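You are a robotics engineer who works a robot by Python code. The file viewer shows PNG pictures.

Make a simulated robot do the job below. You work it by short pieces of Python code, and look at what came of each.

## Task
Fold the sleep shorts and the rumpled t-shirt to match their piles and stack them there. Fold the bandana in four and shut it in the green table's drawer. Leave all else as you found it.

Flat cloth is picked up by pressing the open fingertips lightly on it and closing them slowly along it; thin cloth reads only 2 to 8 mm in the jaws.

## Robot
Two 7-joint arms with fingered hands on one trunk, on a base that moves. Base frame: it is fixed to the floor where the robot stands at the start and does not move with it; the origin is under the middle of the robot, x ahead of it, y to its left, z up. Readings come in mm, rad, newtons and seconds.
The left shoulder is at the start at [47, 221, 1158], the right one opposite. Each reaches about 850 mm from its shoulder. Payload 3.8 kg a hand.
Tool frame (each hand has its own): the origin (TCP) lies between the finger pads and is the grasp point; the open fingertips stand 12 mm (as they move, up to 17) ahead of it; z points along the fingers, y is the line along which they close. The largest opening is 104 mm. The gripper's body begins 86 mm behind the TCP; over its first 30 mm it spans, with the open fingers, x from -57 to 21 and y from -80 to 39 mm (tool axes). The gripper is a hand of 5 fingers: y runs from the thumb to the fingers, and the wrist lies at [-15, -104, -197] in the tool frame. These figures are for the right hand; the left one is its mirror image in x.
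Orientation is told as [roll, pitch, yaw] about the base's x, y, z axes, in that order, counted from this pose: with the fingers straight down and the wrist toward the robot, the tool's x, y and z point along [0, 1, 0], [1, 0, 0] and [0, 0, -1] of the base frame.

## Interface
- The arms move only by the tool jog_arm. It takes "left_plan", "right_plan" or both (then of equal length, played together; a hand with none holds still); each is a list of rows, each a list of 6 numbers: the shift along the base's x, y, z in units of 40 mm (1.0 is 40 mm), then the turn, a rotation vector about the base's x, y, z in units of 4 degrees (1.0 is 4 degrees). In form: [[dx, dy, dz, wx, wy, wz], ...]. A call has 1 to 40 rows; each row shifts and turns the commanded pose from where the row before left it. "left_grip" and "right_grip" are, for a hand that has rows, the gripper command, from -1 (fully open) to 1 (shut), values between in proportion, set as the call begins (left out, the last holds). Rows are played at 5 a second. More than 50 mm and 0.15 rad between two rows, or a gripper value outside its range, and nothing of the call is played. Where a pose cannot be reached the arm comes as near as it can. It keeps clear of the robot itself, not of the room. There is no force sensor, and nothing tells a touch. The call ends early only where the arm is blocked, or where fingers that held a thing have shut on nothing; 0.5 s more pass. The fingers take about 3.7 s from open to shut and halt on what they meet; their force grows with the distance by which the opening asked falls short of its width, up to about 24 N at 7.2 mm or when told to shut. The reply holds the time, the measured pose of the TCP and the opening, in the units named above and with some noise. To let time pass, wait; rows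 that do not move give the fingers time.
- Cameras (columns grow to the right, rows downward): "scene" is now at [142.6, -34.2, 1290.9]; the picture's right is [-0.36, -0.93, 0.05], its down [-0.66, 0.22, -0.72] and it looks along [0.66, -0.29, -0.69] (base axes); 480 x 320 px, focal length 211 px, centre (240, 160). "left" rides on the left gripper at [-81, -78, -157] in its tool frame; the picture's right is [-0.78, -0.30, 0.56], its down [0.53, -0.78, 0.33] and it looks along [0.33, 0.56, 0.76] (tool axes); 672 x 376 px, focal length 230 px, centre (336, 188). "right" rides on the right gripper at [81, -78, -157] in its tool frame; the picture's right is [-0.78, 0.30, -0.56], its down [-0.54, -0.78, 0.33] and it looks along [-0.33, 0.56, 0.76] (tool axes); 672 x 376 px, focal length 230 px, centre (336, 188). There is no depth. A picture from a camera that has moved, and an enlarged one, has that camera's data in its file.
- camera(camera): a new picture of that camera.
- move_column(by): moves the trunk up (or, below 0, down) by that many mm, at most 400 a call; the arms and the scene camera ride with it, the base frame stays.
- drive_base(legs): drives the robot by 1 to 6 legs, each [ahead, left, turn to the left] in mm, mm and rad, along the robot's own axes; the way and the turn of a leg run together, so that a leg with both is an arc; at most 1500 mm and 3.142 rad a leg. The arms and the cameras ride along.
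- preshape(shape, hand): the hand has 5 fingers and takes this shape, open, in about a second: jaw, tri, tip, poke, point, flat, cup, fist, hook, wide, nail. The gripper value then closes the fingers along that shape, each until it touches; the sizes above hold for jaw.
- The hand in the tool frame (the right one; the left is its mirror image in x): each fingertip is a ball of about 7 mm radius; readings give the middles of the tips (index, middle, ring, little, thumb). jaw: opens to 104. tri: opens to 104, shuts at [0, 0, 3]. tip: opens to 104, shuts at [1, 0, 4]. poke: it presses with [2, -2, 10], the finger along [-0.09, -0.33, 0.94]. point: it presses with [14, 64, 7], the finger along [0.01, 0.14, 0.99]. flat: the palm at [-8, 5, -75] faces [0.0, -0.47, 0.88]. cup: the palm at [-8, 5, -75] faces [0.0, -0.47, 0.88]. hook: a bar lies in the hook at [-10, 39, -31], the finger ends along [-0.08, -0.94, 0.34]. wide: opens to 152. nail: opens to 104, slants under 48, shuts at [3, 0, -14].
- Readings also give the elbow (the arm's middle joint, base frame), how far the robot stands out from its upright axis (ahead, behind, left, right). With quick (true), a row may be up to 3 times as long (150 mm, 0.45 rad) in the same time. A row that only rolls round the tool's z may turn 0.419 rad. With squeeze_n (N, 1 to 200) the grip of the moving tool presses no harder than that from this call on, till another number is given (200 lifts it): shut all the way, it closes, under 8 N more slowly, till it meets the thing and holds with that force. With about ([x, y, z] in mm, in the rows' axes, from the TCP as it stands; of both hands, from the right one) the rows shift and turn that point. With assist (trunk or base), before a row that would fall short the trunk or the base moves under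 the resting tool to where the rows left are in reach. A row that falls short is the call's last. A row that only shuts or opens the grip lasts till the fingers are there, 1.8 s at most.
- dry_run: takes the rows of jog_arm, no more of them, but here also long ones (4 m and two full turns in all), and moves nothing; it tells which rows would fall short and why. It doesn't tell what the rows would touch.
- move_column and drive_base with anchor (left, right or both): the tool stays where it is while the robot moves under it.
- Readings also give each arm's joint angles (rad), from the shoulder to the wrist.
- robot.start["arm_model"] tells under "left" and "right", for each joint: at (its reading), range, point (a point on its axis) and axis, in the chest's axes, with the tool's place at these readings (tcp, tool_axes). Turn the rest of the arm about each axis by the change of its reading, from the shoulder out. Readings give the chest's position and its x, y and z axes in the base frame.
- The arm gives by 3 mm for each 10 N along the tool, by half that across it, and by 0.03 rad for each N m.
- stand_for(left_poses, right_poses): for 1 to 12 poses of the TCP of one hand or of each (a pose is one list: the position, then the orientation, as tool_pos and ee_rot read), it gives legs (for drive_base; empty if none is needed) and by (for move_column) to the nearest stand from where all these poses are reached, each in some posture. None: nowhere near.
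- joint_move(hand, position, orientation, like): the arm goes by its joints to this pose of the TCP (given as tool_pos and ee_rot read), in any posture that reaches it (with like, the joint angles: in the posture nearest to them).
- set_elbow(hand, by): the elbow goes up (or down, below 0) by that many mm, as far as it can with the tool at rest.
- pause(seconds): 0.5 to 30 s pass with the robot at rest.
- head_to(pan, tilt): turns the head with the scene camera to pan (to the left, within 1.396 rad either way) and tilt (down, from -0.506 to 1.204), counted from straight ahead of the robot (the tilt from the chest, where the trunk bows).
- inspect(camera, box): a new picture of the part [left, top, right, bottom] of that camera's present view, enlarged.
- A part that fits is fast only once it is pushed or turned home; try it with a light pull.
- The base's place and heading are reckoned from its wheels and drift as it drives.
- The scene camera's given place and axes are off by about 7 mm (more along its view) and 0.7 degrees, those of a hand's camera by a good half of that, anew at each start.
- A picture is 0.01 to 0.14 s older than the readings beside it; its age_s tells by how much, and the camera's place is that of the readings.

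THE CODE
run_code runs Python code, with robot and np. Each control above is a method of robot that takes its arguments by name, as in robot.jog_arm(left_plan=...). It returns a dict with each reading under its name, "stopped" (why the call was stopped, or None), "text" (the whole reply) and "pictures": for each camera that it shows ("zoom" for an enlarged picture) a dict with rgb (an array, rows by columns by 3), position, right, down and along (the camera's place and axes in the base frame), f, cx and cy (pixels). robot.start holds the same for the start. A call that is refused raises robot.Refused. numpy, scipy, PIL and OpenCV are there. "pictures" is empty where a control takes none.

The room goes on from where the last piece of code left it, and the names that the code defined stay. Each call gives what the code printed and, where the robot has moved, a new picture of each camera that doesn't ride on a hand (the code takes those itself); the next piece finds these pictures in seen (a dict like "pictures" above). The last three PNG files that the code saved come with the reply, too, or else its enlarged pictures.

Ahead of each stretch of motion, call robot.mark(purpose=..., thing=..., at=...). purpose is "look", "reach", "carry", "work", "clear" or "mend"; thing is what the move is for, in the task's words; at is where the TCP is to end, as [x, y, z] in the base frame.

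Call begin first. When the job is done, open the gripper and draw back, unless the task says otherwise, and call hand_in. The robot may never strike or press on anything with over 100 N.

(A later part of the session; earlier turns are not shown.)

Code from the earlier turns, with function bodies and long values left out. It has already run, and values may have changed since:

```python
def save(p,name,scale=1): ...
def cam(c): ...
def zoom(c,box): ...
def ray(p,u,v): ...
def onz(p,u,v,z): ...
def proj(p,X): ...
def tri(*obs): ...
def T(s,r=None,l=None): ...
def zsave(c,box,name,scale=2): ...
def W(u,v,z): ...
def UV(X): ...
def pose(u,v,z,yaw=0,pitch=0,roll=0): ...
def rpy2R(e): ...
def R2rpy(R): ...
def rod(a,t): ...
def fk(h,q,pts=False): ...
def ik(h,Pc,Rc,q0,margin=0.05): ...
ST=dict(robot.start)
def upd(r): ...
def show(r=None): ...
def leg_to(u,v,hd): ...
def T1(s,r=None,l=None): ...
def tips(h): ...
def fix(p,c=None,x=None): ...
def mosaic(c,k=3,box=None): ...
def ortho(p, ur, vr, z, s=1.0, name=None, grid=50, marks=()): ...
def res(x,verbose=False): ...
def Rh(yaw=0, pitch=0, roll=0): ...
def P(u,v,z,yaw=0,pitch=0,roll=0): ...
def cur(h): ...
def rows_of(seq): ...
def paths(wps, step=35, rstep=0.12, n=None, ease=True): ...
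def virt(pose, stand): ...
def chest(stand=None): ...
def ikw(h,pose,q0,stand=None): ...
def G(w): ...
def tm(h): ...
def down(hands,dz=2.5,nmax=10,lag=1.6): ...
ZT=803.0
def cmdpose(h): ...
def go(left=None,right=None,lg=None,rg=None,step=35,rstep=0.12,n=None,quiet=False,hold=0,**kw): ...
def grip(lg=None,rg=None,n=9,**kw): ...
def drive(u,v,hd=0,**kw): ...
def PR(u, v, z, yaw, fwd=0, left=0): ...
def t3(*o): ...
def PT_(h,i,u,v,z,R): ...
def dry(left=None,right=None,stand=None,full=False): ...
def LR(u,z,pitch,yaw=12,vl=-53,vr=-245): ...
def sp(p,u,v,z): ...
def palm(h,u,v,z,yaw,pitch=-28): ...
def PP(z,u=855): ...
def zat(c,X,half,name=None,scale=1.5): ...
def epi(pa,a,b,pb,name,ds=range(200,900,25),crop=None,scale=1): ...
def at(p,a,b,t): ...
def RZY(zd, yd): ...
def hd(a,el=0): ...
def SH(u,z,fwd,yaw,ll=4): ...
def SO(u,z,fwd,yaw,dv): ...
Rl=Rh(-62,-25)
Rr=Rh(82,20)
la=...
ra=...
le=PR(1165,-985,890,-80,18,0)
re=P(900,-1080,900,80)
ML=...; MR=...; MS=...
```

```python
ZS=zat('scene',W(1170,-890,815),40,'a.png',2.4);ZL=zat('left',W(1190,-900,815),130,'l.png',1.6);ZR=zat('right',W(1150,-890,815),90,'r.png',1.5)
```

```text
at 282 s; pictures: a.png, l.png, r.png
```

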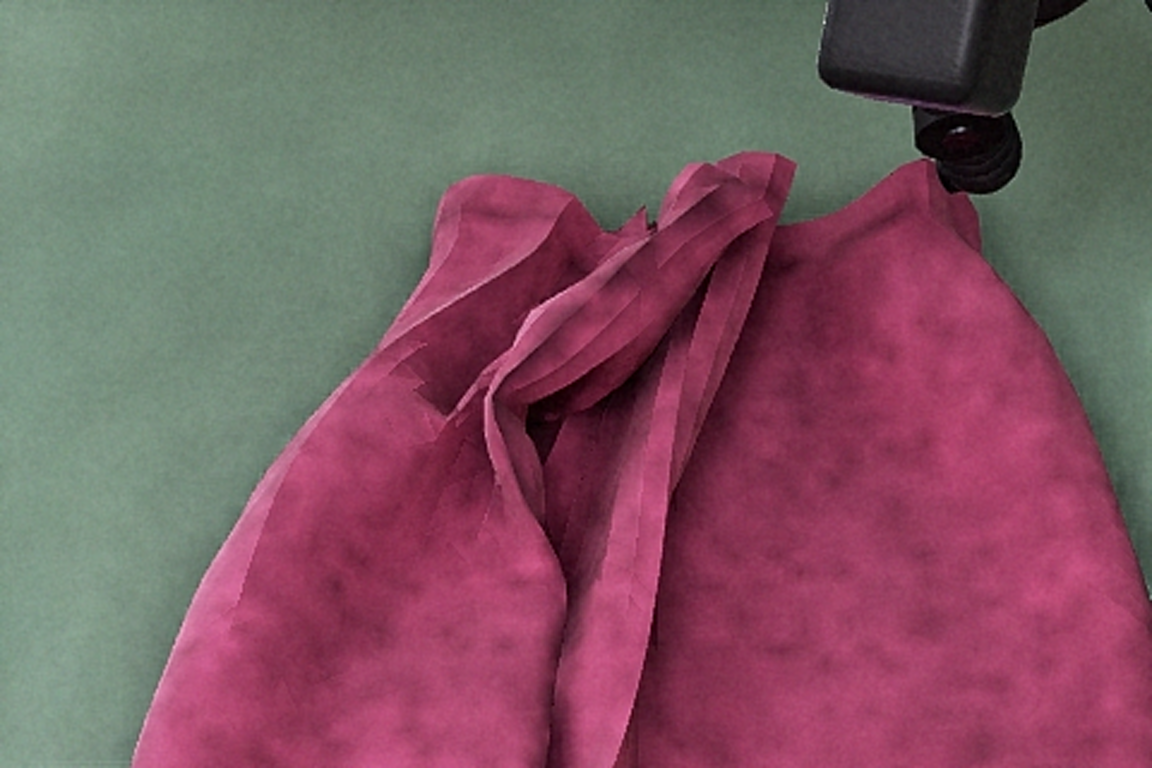

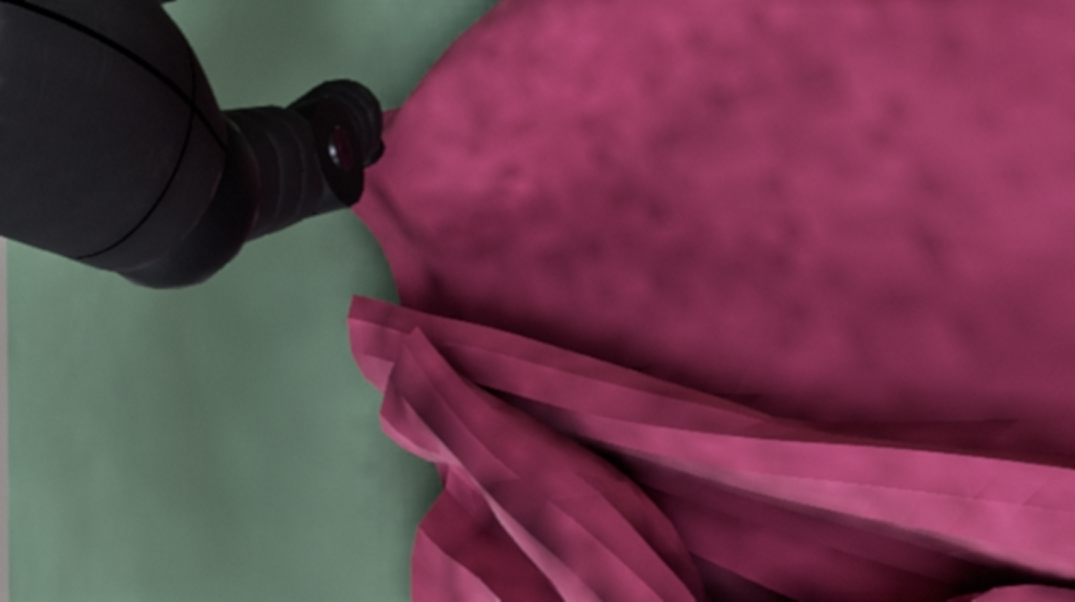

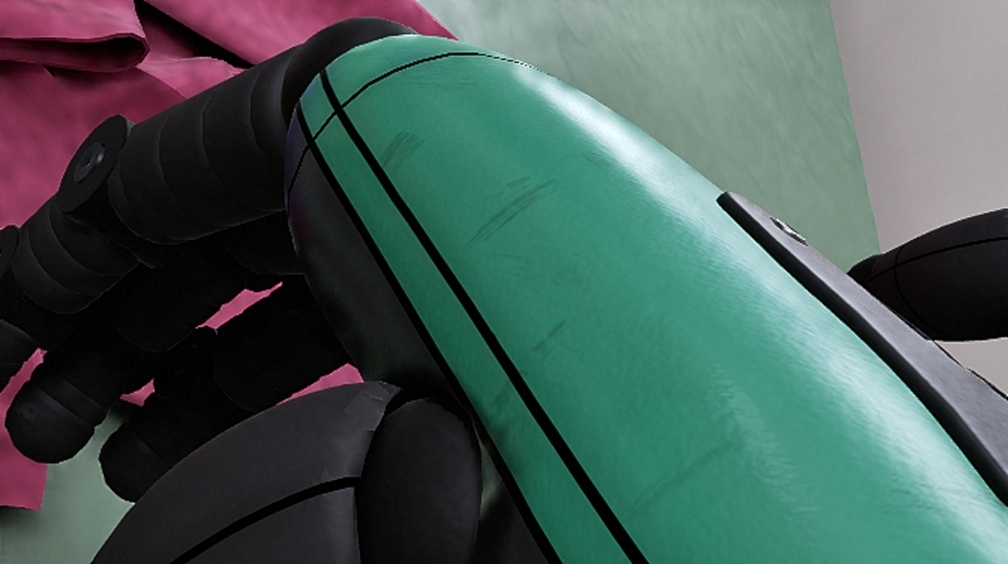

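```python
ZL=zat('left',W(1185,-880,815),168,None,1.6)
q=ZL
for a,b in((645,208),(540,312),(490,392),(445,430),(795,163)): q=epi(ZS,a,b,q,'l.png',range(620,760,15))
for n,a in (('tip',(645,208)),('mid',(540,312)),('kink',(490,392)),('pleat',(795,163))): print(n,[at(ZS,*a,t).round().tolist() for t in (665,680,695,710)])
```

```text
tip [[1189.0, -904.0, 845.0], [1201.0, -905.0, 836.0], [1212.0, -907.0, 827.0], [1224.0, -908.0, 817.0]]
mid [[1177.0, -882.0, 828.0], [1188.0, -883.0, 819.0], [1200.0, -884.0, 809.0], [1211.0, -885.0, 799.0]]
kink [[1167.0, -871.0, 816.0], [1178.0, -872.0, 806.0], [1189.0, -873.0, 796.0], [1200.0, -874.0, 786.0]]
pleat [[1192.0, -934.0, 854.0], [1203.0, -936.0, 845.0], [1215.0, -938.0, 836.0], [1226.0, -941.0, 827.0]]
at 282 s; pictures: l.png
```

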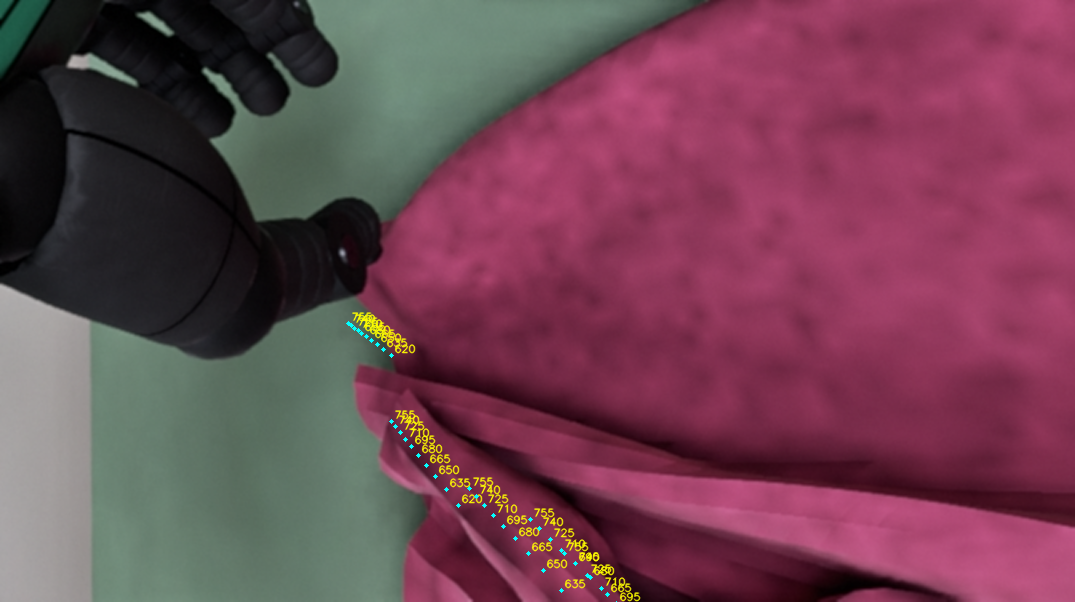

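```python
ZL0=ZL
a=PR(1188,-880,880,-112,22,0)
if dry([a,PR(1190,-885,828,-112,22,0)]):
    robot.mark(purpose='mend',thing='t-shirt',at=W(1190,-885,828).tolist())
    r=go([a],step=25)
    ZL=zat('left',W(1185,-885,825),130,'l.png',1.6);_=ortho(ZL,(1100,1280),(-980,-800),835,.25,'a.png',20,marks=tm('left'));_=ortho(ZL0,(1100,1280),(-980,-800),835,.25,'b.png',20)
```

```text
every row is in reach
left uvz [1188.7 -880.5  878.9] rot [0.36, 0.14, -1.7] w 28.3 q [1.44, 0.02, -1.16, 0.63, 1.57, -1.21, -1.61]
right uvz [  899.7 -1080.5   899.2] rot [0.0, 0.0, 1.63] w 37.7 q [0.67, 1.54, -0.7, 2.17, 1.97, -1.02, -0.95]
t 283.7 base [715.0, -698.7, 0.224] uv [ 536.9 -843.3    0. ] chest [721.4, -691.7, 1157.7] bow 0.135 out [680.0, 380.0, 300.0, 580.0]
at 284 s; pictures: scene, l.png, a.png, b.png
```

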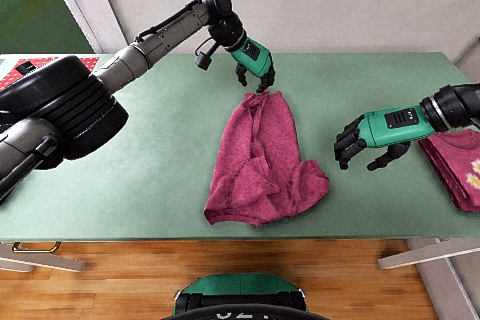

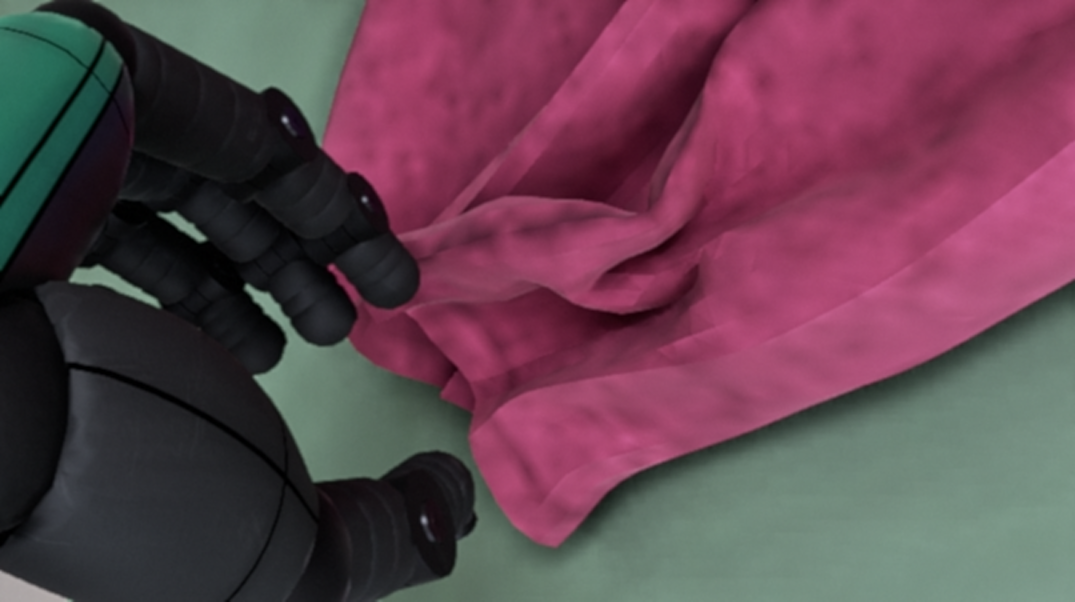

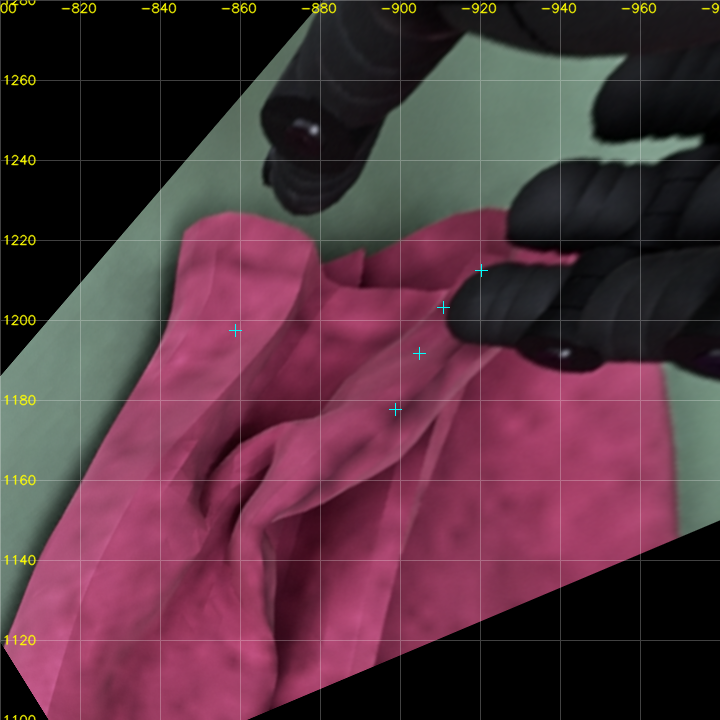

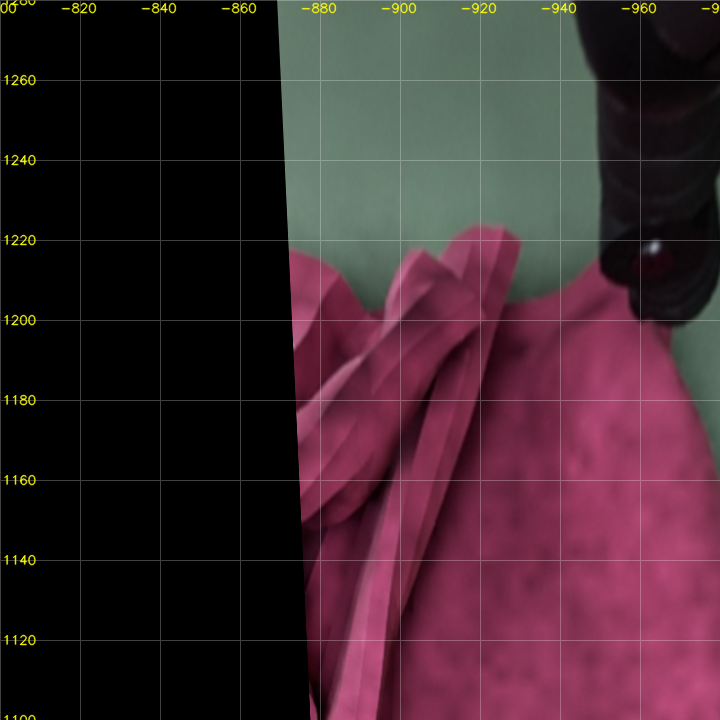

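```python
a=[PR(1197,-858,850,-100,20,0),PR(1197,-857,820,-100,20,0)]
b=[PR(1200,-845,830,-98,20,0),PR(1203,-800,830,-92,20,0),PR(1203,-765,824,-88,20,0)]
if dry(a+b):
    r=go(a,step=14,quiet=True)
    r=grip(lg=1,n=7);print(ST['left_fingertips'])
    r=go(b,step=12)
    MS=mosaic('scene',4,[190,70,310,230]);_=ortho(MS,(760,1300),(-1130,-650),ZT+10,.55,'o.png',50);save(mosaic('left',2),'l.png')
```

```text
every row is in reach
widths 0.0 37.7
[[-5.7, 5.5, 5.1], [13.2, -1.1, 2.6], [27.4, 0.0, -0.9], [43.0, 2.0, -12.2], [0.1, -8.8, 3.2]]
left uvz [1203.6 -765.4  822.9] rot [0.35, -0.02, -1.31] w 0.0 q [1.24, 0.38, -1.1, 0.94, 1.57, -0.97, -1.36]
right uvz [  899.6 -1080.4   899.3] rot [0.0, 0.0, 1.63] w 37.7 q [0.67, 1.54, -0.7, 2.17, 1.97, -1.02, -0.95]
t 291.3 base [715.0, -698.7, 0.224] uv [ 536.9 -843.3    0. ] chest [721.0, -692.1, 1158.3] bow 0.135 out [710.0, 380.0, 380.0, 580.0]
at 291 s; pictures: scene, o.png, l.png
```

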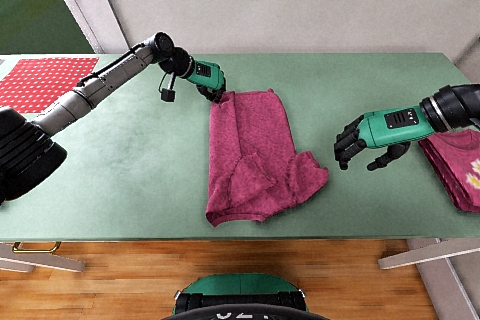

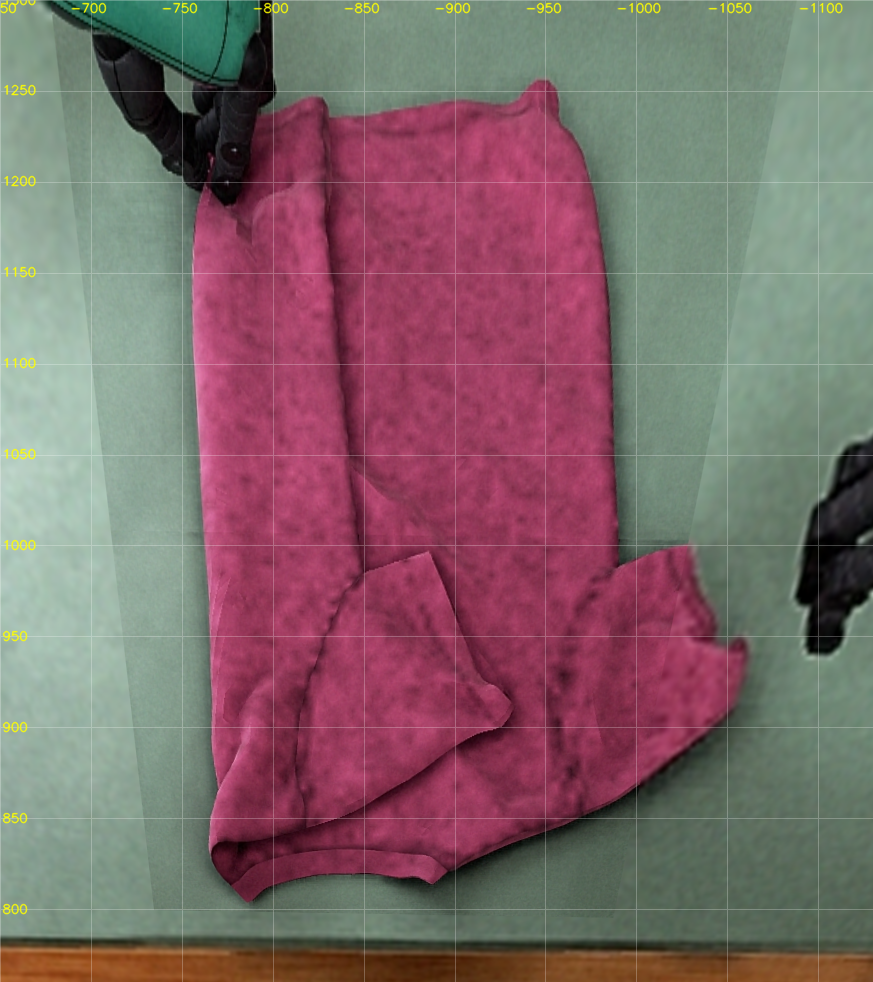

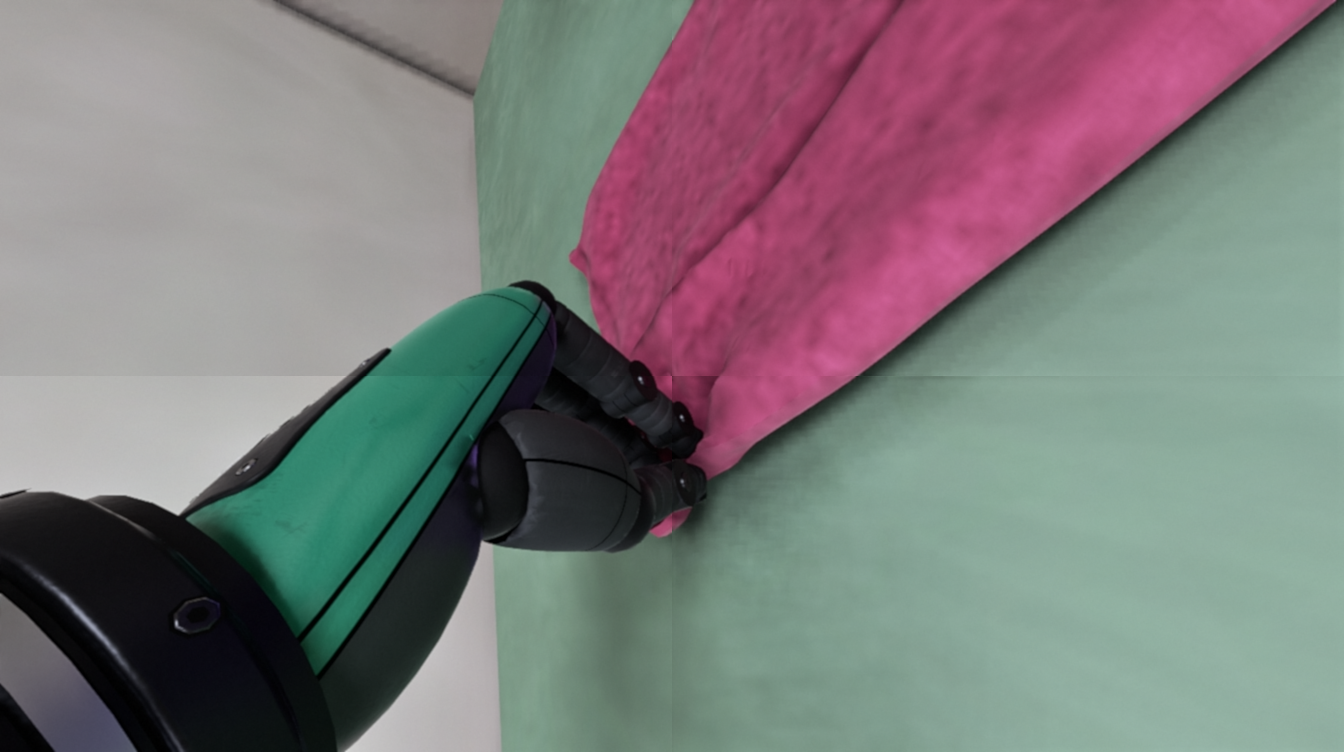

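```python
la=[PR(1195,-768,875,-88,18,0),PR(1050,-880,910,-92,8,0),P(925,-1035,880,-95)]
ra=[P(960,-1095,930,75),PR(1080,-1100,930,70,10,0),PR(1160,-1050,900,72,18,0)]
if dry(la,ra):
    r=grip(lg=G(38),n=6)
    robot.mark(purpose='reach',thing='t-shirt',at=W(925,-1035,815).tolist())
    r=go(la,ra,step=32,rg=G(36))
    ML=mosaic('left',2);MR=mosaic('right',2);b=ortho(ML,(770,1100),(-1130,-750),ZT+8,.5,'l.png',marks=tm('left'));b=ortho(MR,(950,1300),(-1100,-700),ZT+6,.5,'r.png',marks=tm('right'))
```

```text
every row is in reach
widths 39.3 37.7
left off by [-0.2 -0.3 -2. ]
left uvz [  924.8 -1035.3   878. ] rot [0.0, 0.0, -1.43] w 39.3 q [1.3, 0.1, -1.36, 1.54, 1.34, -1.09, -0.32]
right uvz [ 1159.9 -1050.4   898.7] rot [-0.29, -0.09, 1.5] w 36.8 q [1.05, 0.78, -0.78, 1.4, 1.5, -1.09, -1.04]
t 297.0 base [715.0, -698.7, 0.224] uv [ 536.9 -843.3    0. ] chest [721.3, -692.0, 1157.9] bow 0.135 out [680.0, 380.0, 300.0, 490.0]
at 297 s; pictures: scene, l.png, r.png
```

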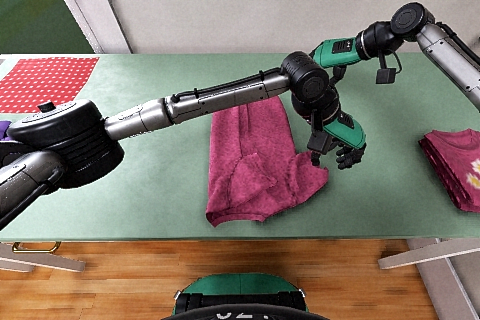

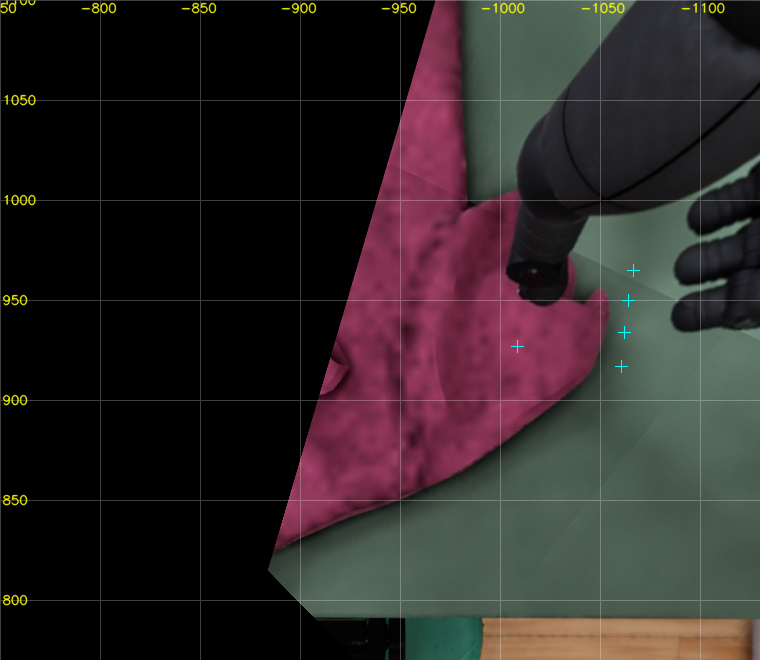

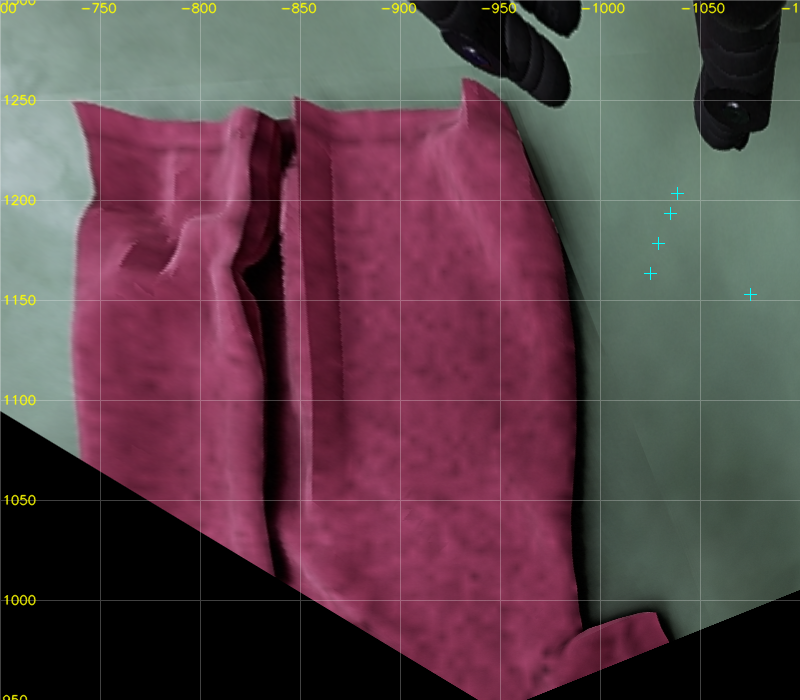

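```python
r=go([P(928,-1034,838,-95),P(928,-1034,813.5,-95)],step=14,quiet=True)
r=go([P(928,-1024,813.5,-95)],lg=1,n=7,hold=3,quiet=True);print(ST['left_fingertips'])
robot.mark(purpose='work',thing='t-shirt',at=W(915,-846,840).tolist())
la=[PR(926,-1003,865,-95,0,-8),PR(921,-930,897,-93,0,-25),PR(916,-872,872,-90,0,-38)]
if dry(la):
    r=go(la,step=16,rstep=.08)
    MS=mosaic('scene',4,[190,70,340,230]);_=ortho(MS,(760,1300),(-1130,-650),ZT+10,.55,'o.png',50);MR=mosaic('right',2);save(MR,'r.png');ML=mosaic('left',2);save(ML,'l.png')
```

```text
[[-6.9, 0.7, 3.7], [10.6, 0.7, 4.6], [27.3, 0.0, 1.7], [43.4, 2.9, -12.9], [1.0, -12.1, 2.5]]
every row is in reach
left uvz [ 916.5 -872.5  870.6] rot [0.0, -0.66, -1.33] w 0.0 q [0.65, 0.8, -0.93, 1.95, 2.0, -0.71, -1.2]
right uvz [ 1159.6 -1050.5   899. ] rot [-0.3, -0.09, 1.5] w 36.8 q [1.05, 0.78, -0.78, 1.4, 1.5, -1.09, -1.04]
t 305.9 base [715.0, -698.7, 0.224] uv [ 536.9 -843.3    0. ] chest [721.4, -692.0, 1157.8] bow 0.135 out [680.0, 380.0, 490.0, 490.0]
at 306 s; pictures: scene, o.png, r.png, l.png
```

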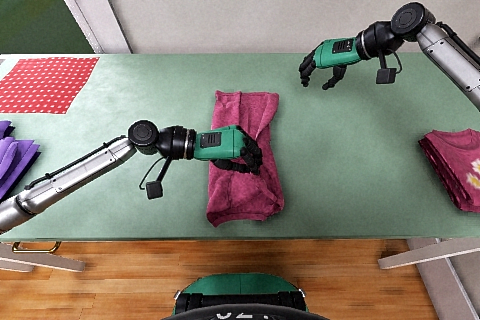

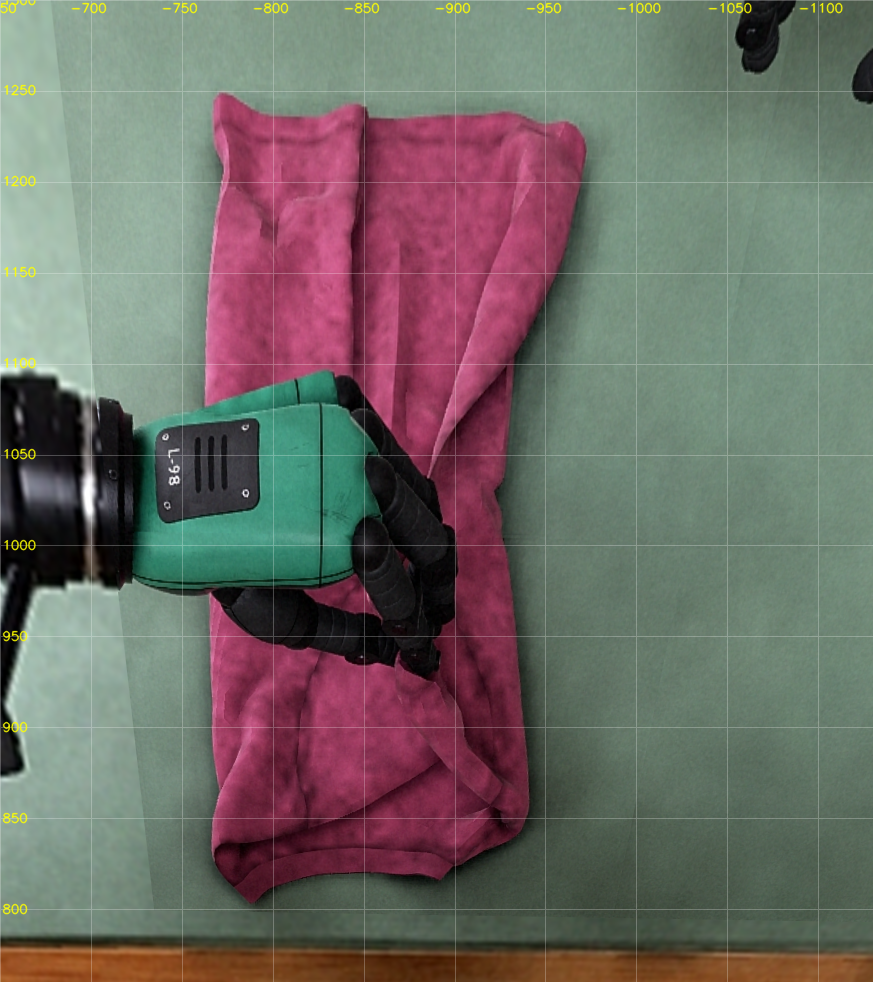

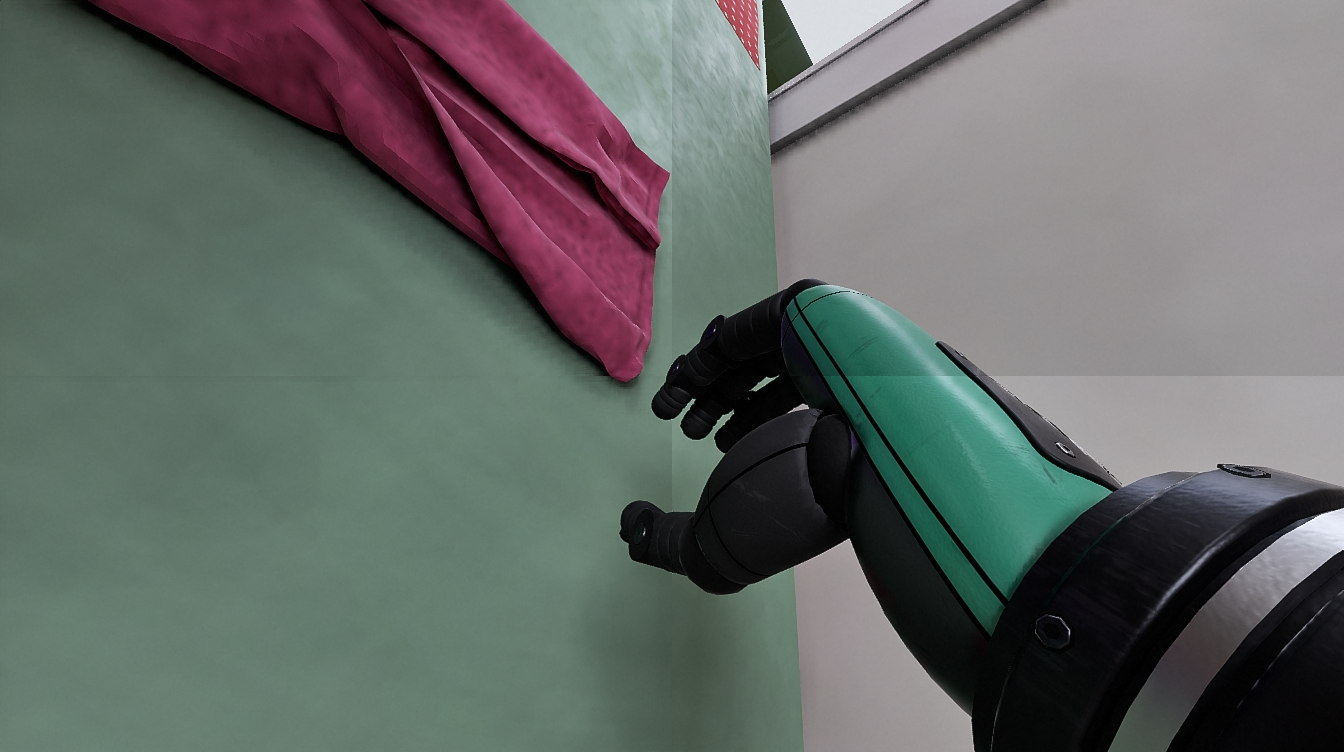

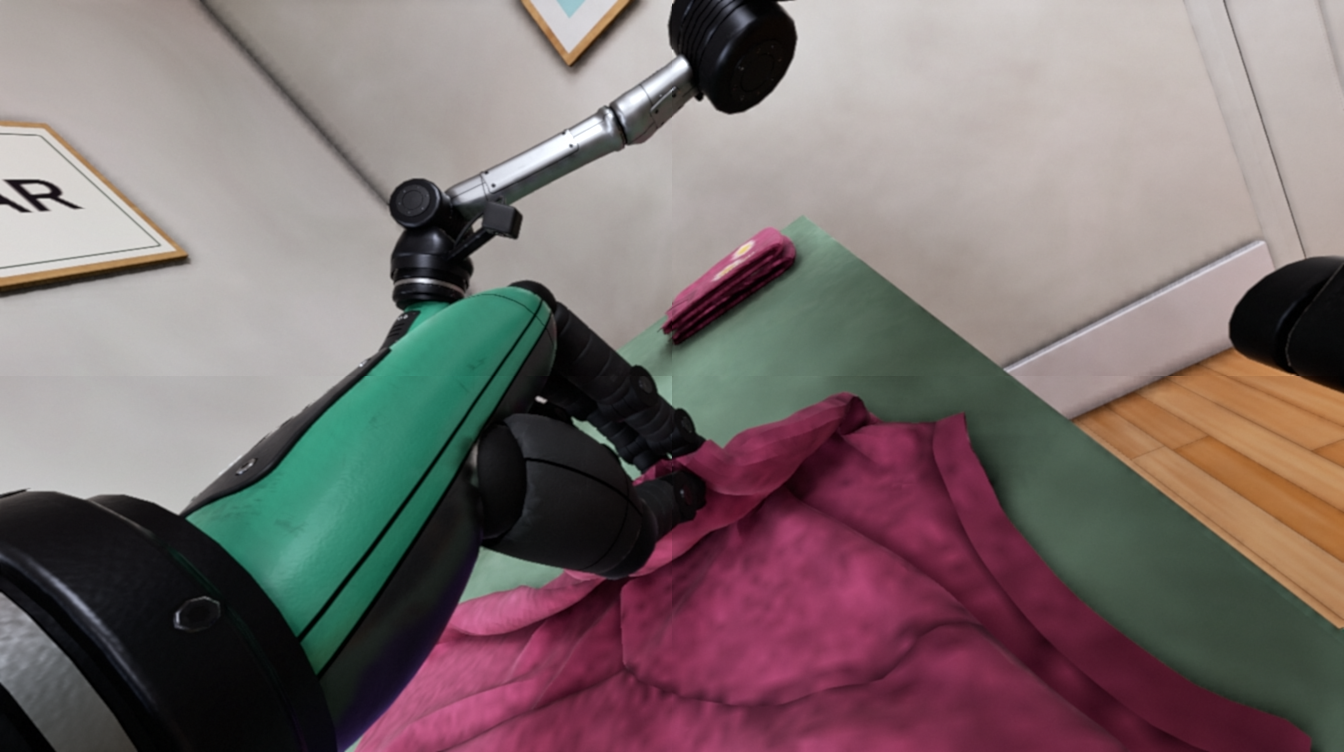

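```python
def curvematch(pa,pts,pb,poly):
    poly=np.array(poly,float);t=np.linspace(0,len(poly)-1,300);C=np.c_[np.interp(t,range(len(poly)),poly[:,0]),np.interp(t,range(len(poly)),poly[:,1])]
    for a in pts:
        best=min((tri((pa,a[0],a[1]),(pb,c[0],c[1])) for c in C),key=lambda x:sum(x[1]));print(UV(best[0]),np.round(best[1],1))
curvematch(MS,[proj(MS,W(u,v,ZT+10)) for u,v in ((1060,-897),(1080,-912),(1105,-933),(1150,-955),(1190,-968),(1218,-972))],MR,[(425,88),(450,150),(470,190),(500,240),(530,290),(560,335),(600,362),(615,378),(628,382)])
ZR=zat('right',W(1160,-950,815),100,'r.png',1.5);ZS=zat('scene',W(1160,-930,815),40,'a.png',2)
```

```text
[1042.3 -893.4  836.3] [2.6 4.1]
[1065.7 -909.4  829. ] [0. 0.]
[1093.  -930.3  825.7] [0. 0.]
[1156.9 -956.7  806.4] [0. 0.]
[1189.6 -967.9  813.4] [0. 0.]
[1216.5 -971.8  813.7] [0.6 0.7]
at 306 s; pictures: r.png, a.png
```

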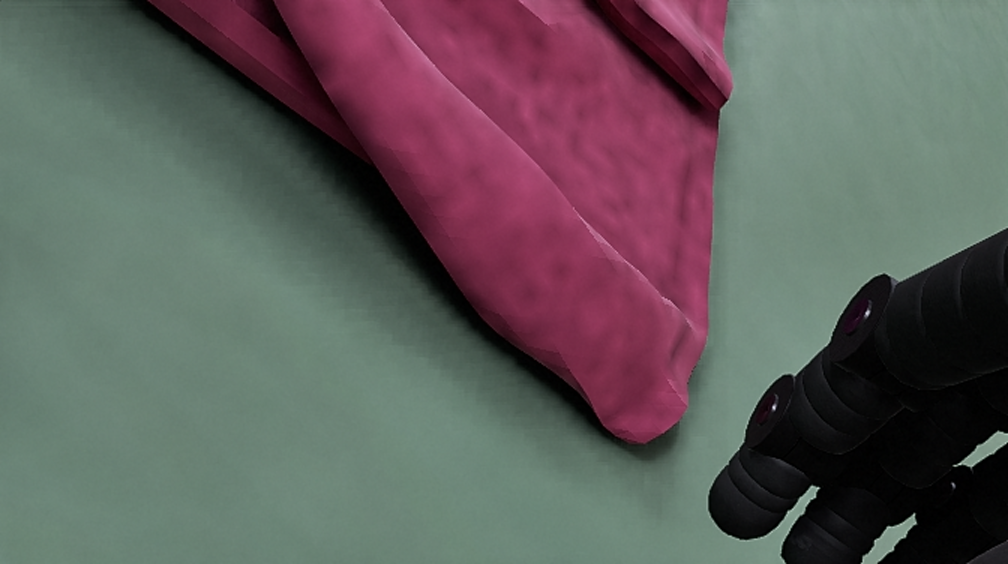

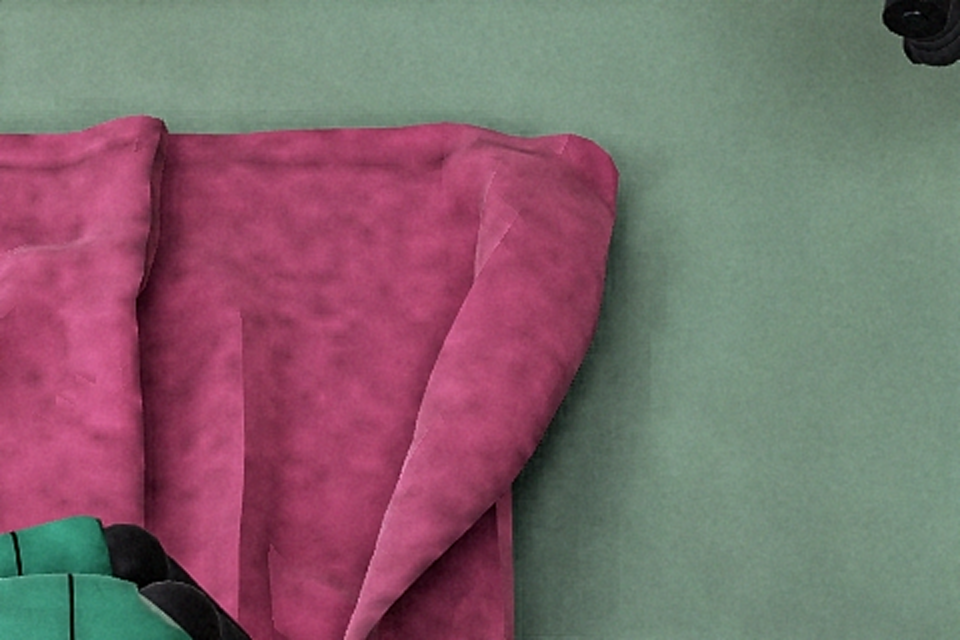

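```python
robot.mark(purpose='reach',thing='t-shirt',at=W(1165,-930,845).tolist())
Rr=Rh(58,-30);tt=np.array([0,-35.5,2.8])
def TP(u,v,z,R=None): R=Rr if R is None else R;return (W(u,v,z)-R@tt,R)
a=[TP(1092,-985,850),TP(1098,-972,812.5)];b=[TP(1122,-943,812.5),TP(1138,-936,818),TP(1160,-936,836)]
if dry(None,a+b):
    r=go(right=a,rg=G(56),step=16,quiet=True)
    r=go(right=b,step=8);print(ST['right_fingertips'][4])
    ZS=zat('scene',W(1140,-930,825),50,'a.png',2);save(mosaic('right',2),'r.png')
```

```text
every row is in reach
left uvz [ 916.6 -872.4  870.2] rot [0.0, -0.66, -1.33] w 0.0 q [0.65, 0.8, -0.93, 1.95, 2.0, -0.71, -1.2]
right uvz [1174.9 -911.5  854.8] rot [-0.0, -0.52, 1.25] w 55.9 q [0.88, 0.52, -0.71, 1.26, 1.68, -0.76, -0.98]
t 311.6 base [715.0, -698.7, 0.224] uv [ 536.9 -843.3    0. ] chest [721.4, -692.0, 1158.0] bow 0.135 out [700.0, 380.0, 490.0, 430.0]
[-0.7, -36.8, 3.6]
at 316 s; pictures: scene, a.png, r.png
```

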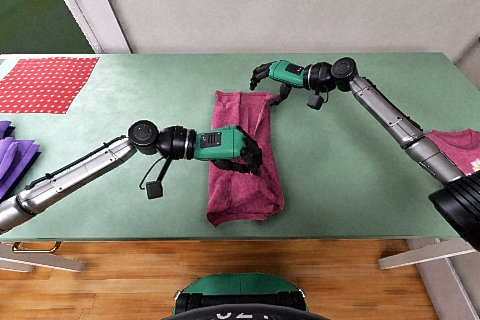

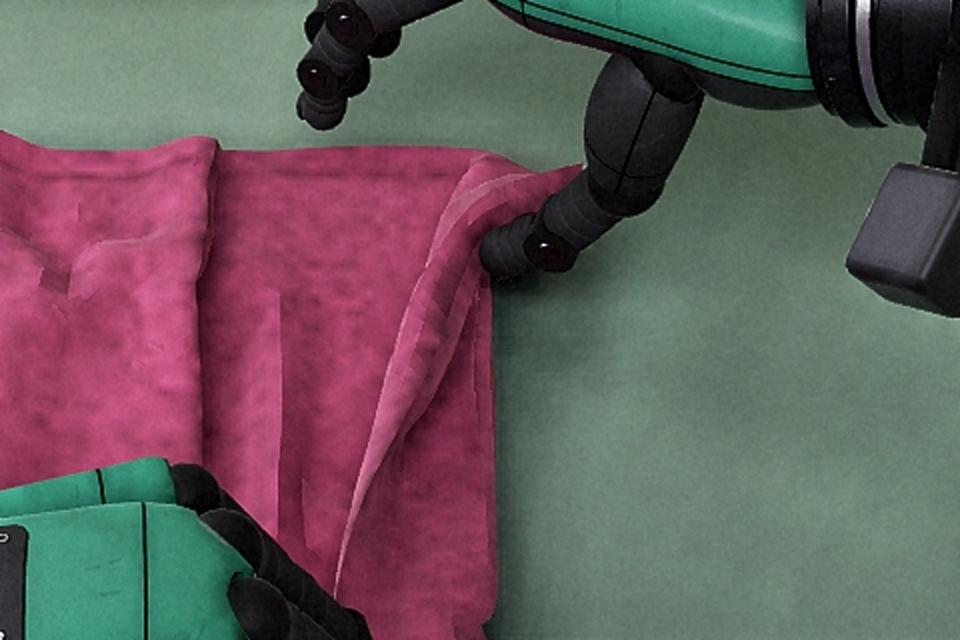

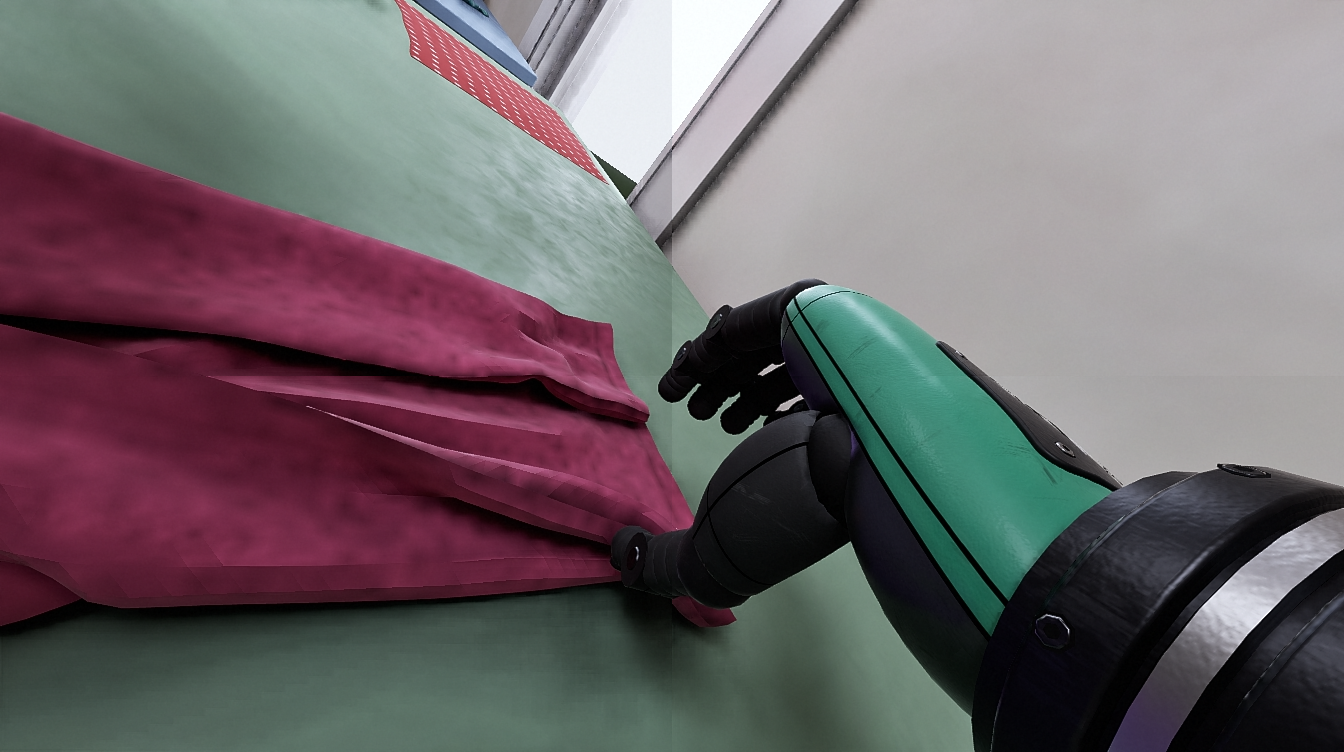

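```python
MR=mosaic('right',2)
print('lip');curvematch(ZS,[(405,430),(425,395),(445,360),(465,315),(478,285)],MR,[(380,493),(440,497),(530,525),(610,545)])
print('crest');curvematch(ZS,[(340,580),(355,500),(378,410),(408,305),(430,250)],MR,[(310,407),(400,435),(500,465),(580,487),(650,513)])
print('corner',t3((ZS,583,165),(MR,735,620)))
print('fold');curvematch(ZS,[(495,560),(496,450),(493,330)],MR,[(130,607),(300,603),(450,596),(610,582)])
print(UV(tips('right')[4]),proj(ZS,tips('right')[4]))
```

```text
lip
[1101.4 -904.7  817.7] [0.1 0.1]
[1114.  -911.5  819.6] [0.1 0.1]
[1126.3 -918.4  821.8] [0.1 0.1]
[1143.4 -925.7  823.9] [0.1 0.1]
[1155.5 -930.7  825. ] [0.1 0.1]
crest
[1054.4 -878.8  818.3] [32.8 38.6]
[1058.  -886.   835.7] [0.4 0.5]
[1094.9 -895.1  833. ] [0.1 0.1]
[1139.6 -907.2  831.9] [0.1 0.1]
[1164.4 -915.9  831.5] [0. 0.]
corner (array([1214.4, -971. ,  822.2]), array([0.6, 0.4]))
fold
[1057.2 -928.5  809.6] [0.1 0.1]
[1102.2 -933.4  807.6] [0.2 0.2]
[1154.5 -937.5  807. ] [0. 0.]
[1159.6 -937.5  833.5] [501.7 254.7]
at 322 s; pictures: 837_zoom.png, 838_zoom.png, 839_zoom.png
```

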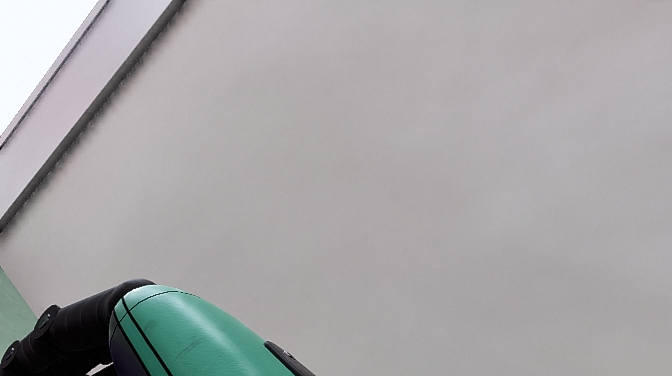

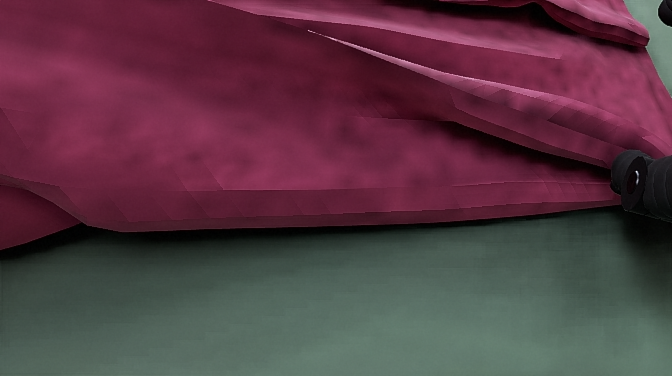

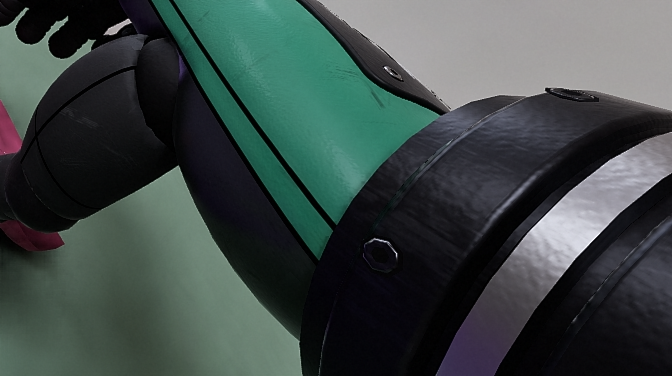

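```python
R2=Rh(58,-42)
a=[TP(1163,-968,836,Rh(58,-36)),TP(1177,-980,812.5,R2),TP(1195,-962,812,R2),TP(1209,-946,812.5,R2)]
fin=(W(1211,-945,822)-R2@np.array([0,-8,3]),R2)
if dry(None,a+[fin]):
    r=go(right=a,step=9,quiet=True)
    ZS=zat('scene',W(1180,-940,825),45,'a.png',2)
    r=go(right=[fin],rg=1,n=10,hold=2);print(ST['right_fingertips'])
    ZS=zat('scene',W(1180,-940,825),45,'b.png',2);save(mosaic('right',2),'r.png')
```

```text
every row is in reach
left uvz [ 916.6 -872.4  870.2] rot [-0.0, -0.66, -1.33] w 0.0 q [0.65, 0.8, -0.93, 1.95, 2.0, -0.71, -1.2]
right uvz [1212.7 -941.6  828.4] rot [0.0, -0.73, 1.24] w 0.0 q [0.87, 0.35, -0.49, 0.85, 1.97, -0.9, -1.54]
t 330.5 base [715.0, -698.7, 0.224] uv [ 536.9 -843.3    0. ] chest [721.5, -692.0, 1157.7] bow 0.135 out [720.0, 380.0, 490.0, 380.0]
[[3.3, 2.7, 4.4], [-10.5, 1.0, 5.1], [-27.5, -0.6, 0.1], [-42.3, 2.4, -12.1], [-0.6, -8.0, 4.2]]
at 332 s; pictures: scene, a.png, b.png, r.png
```

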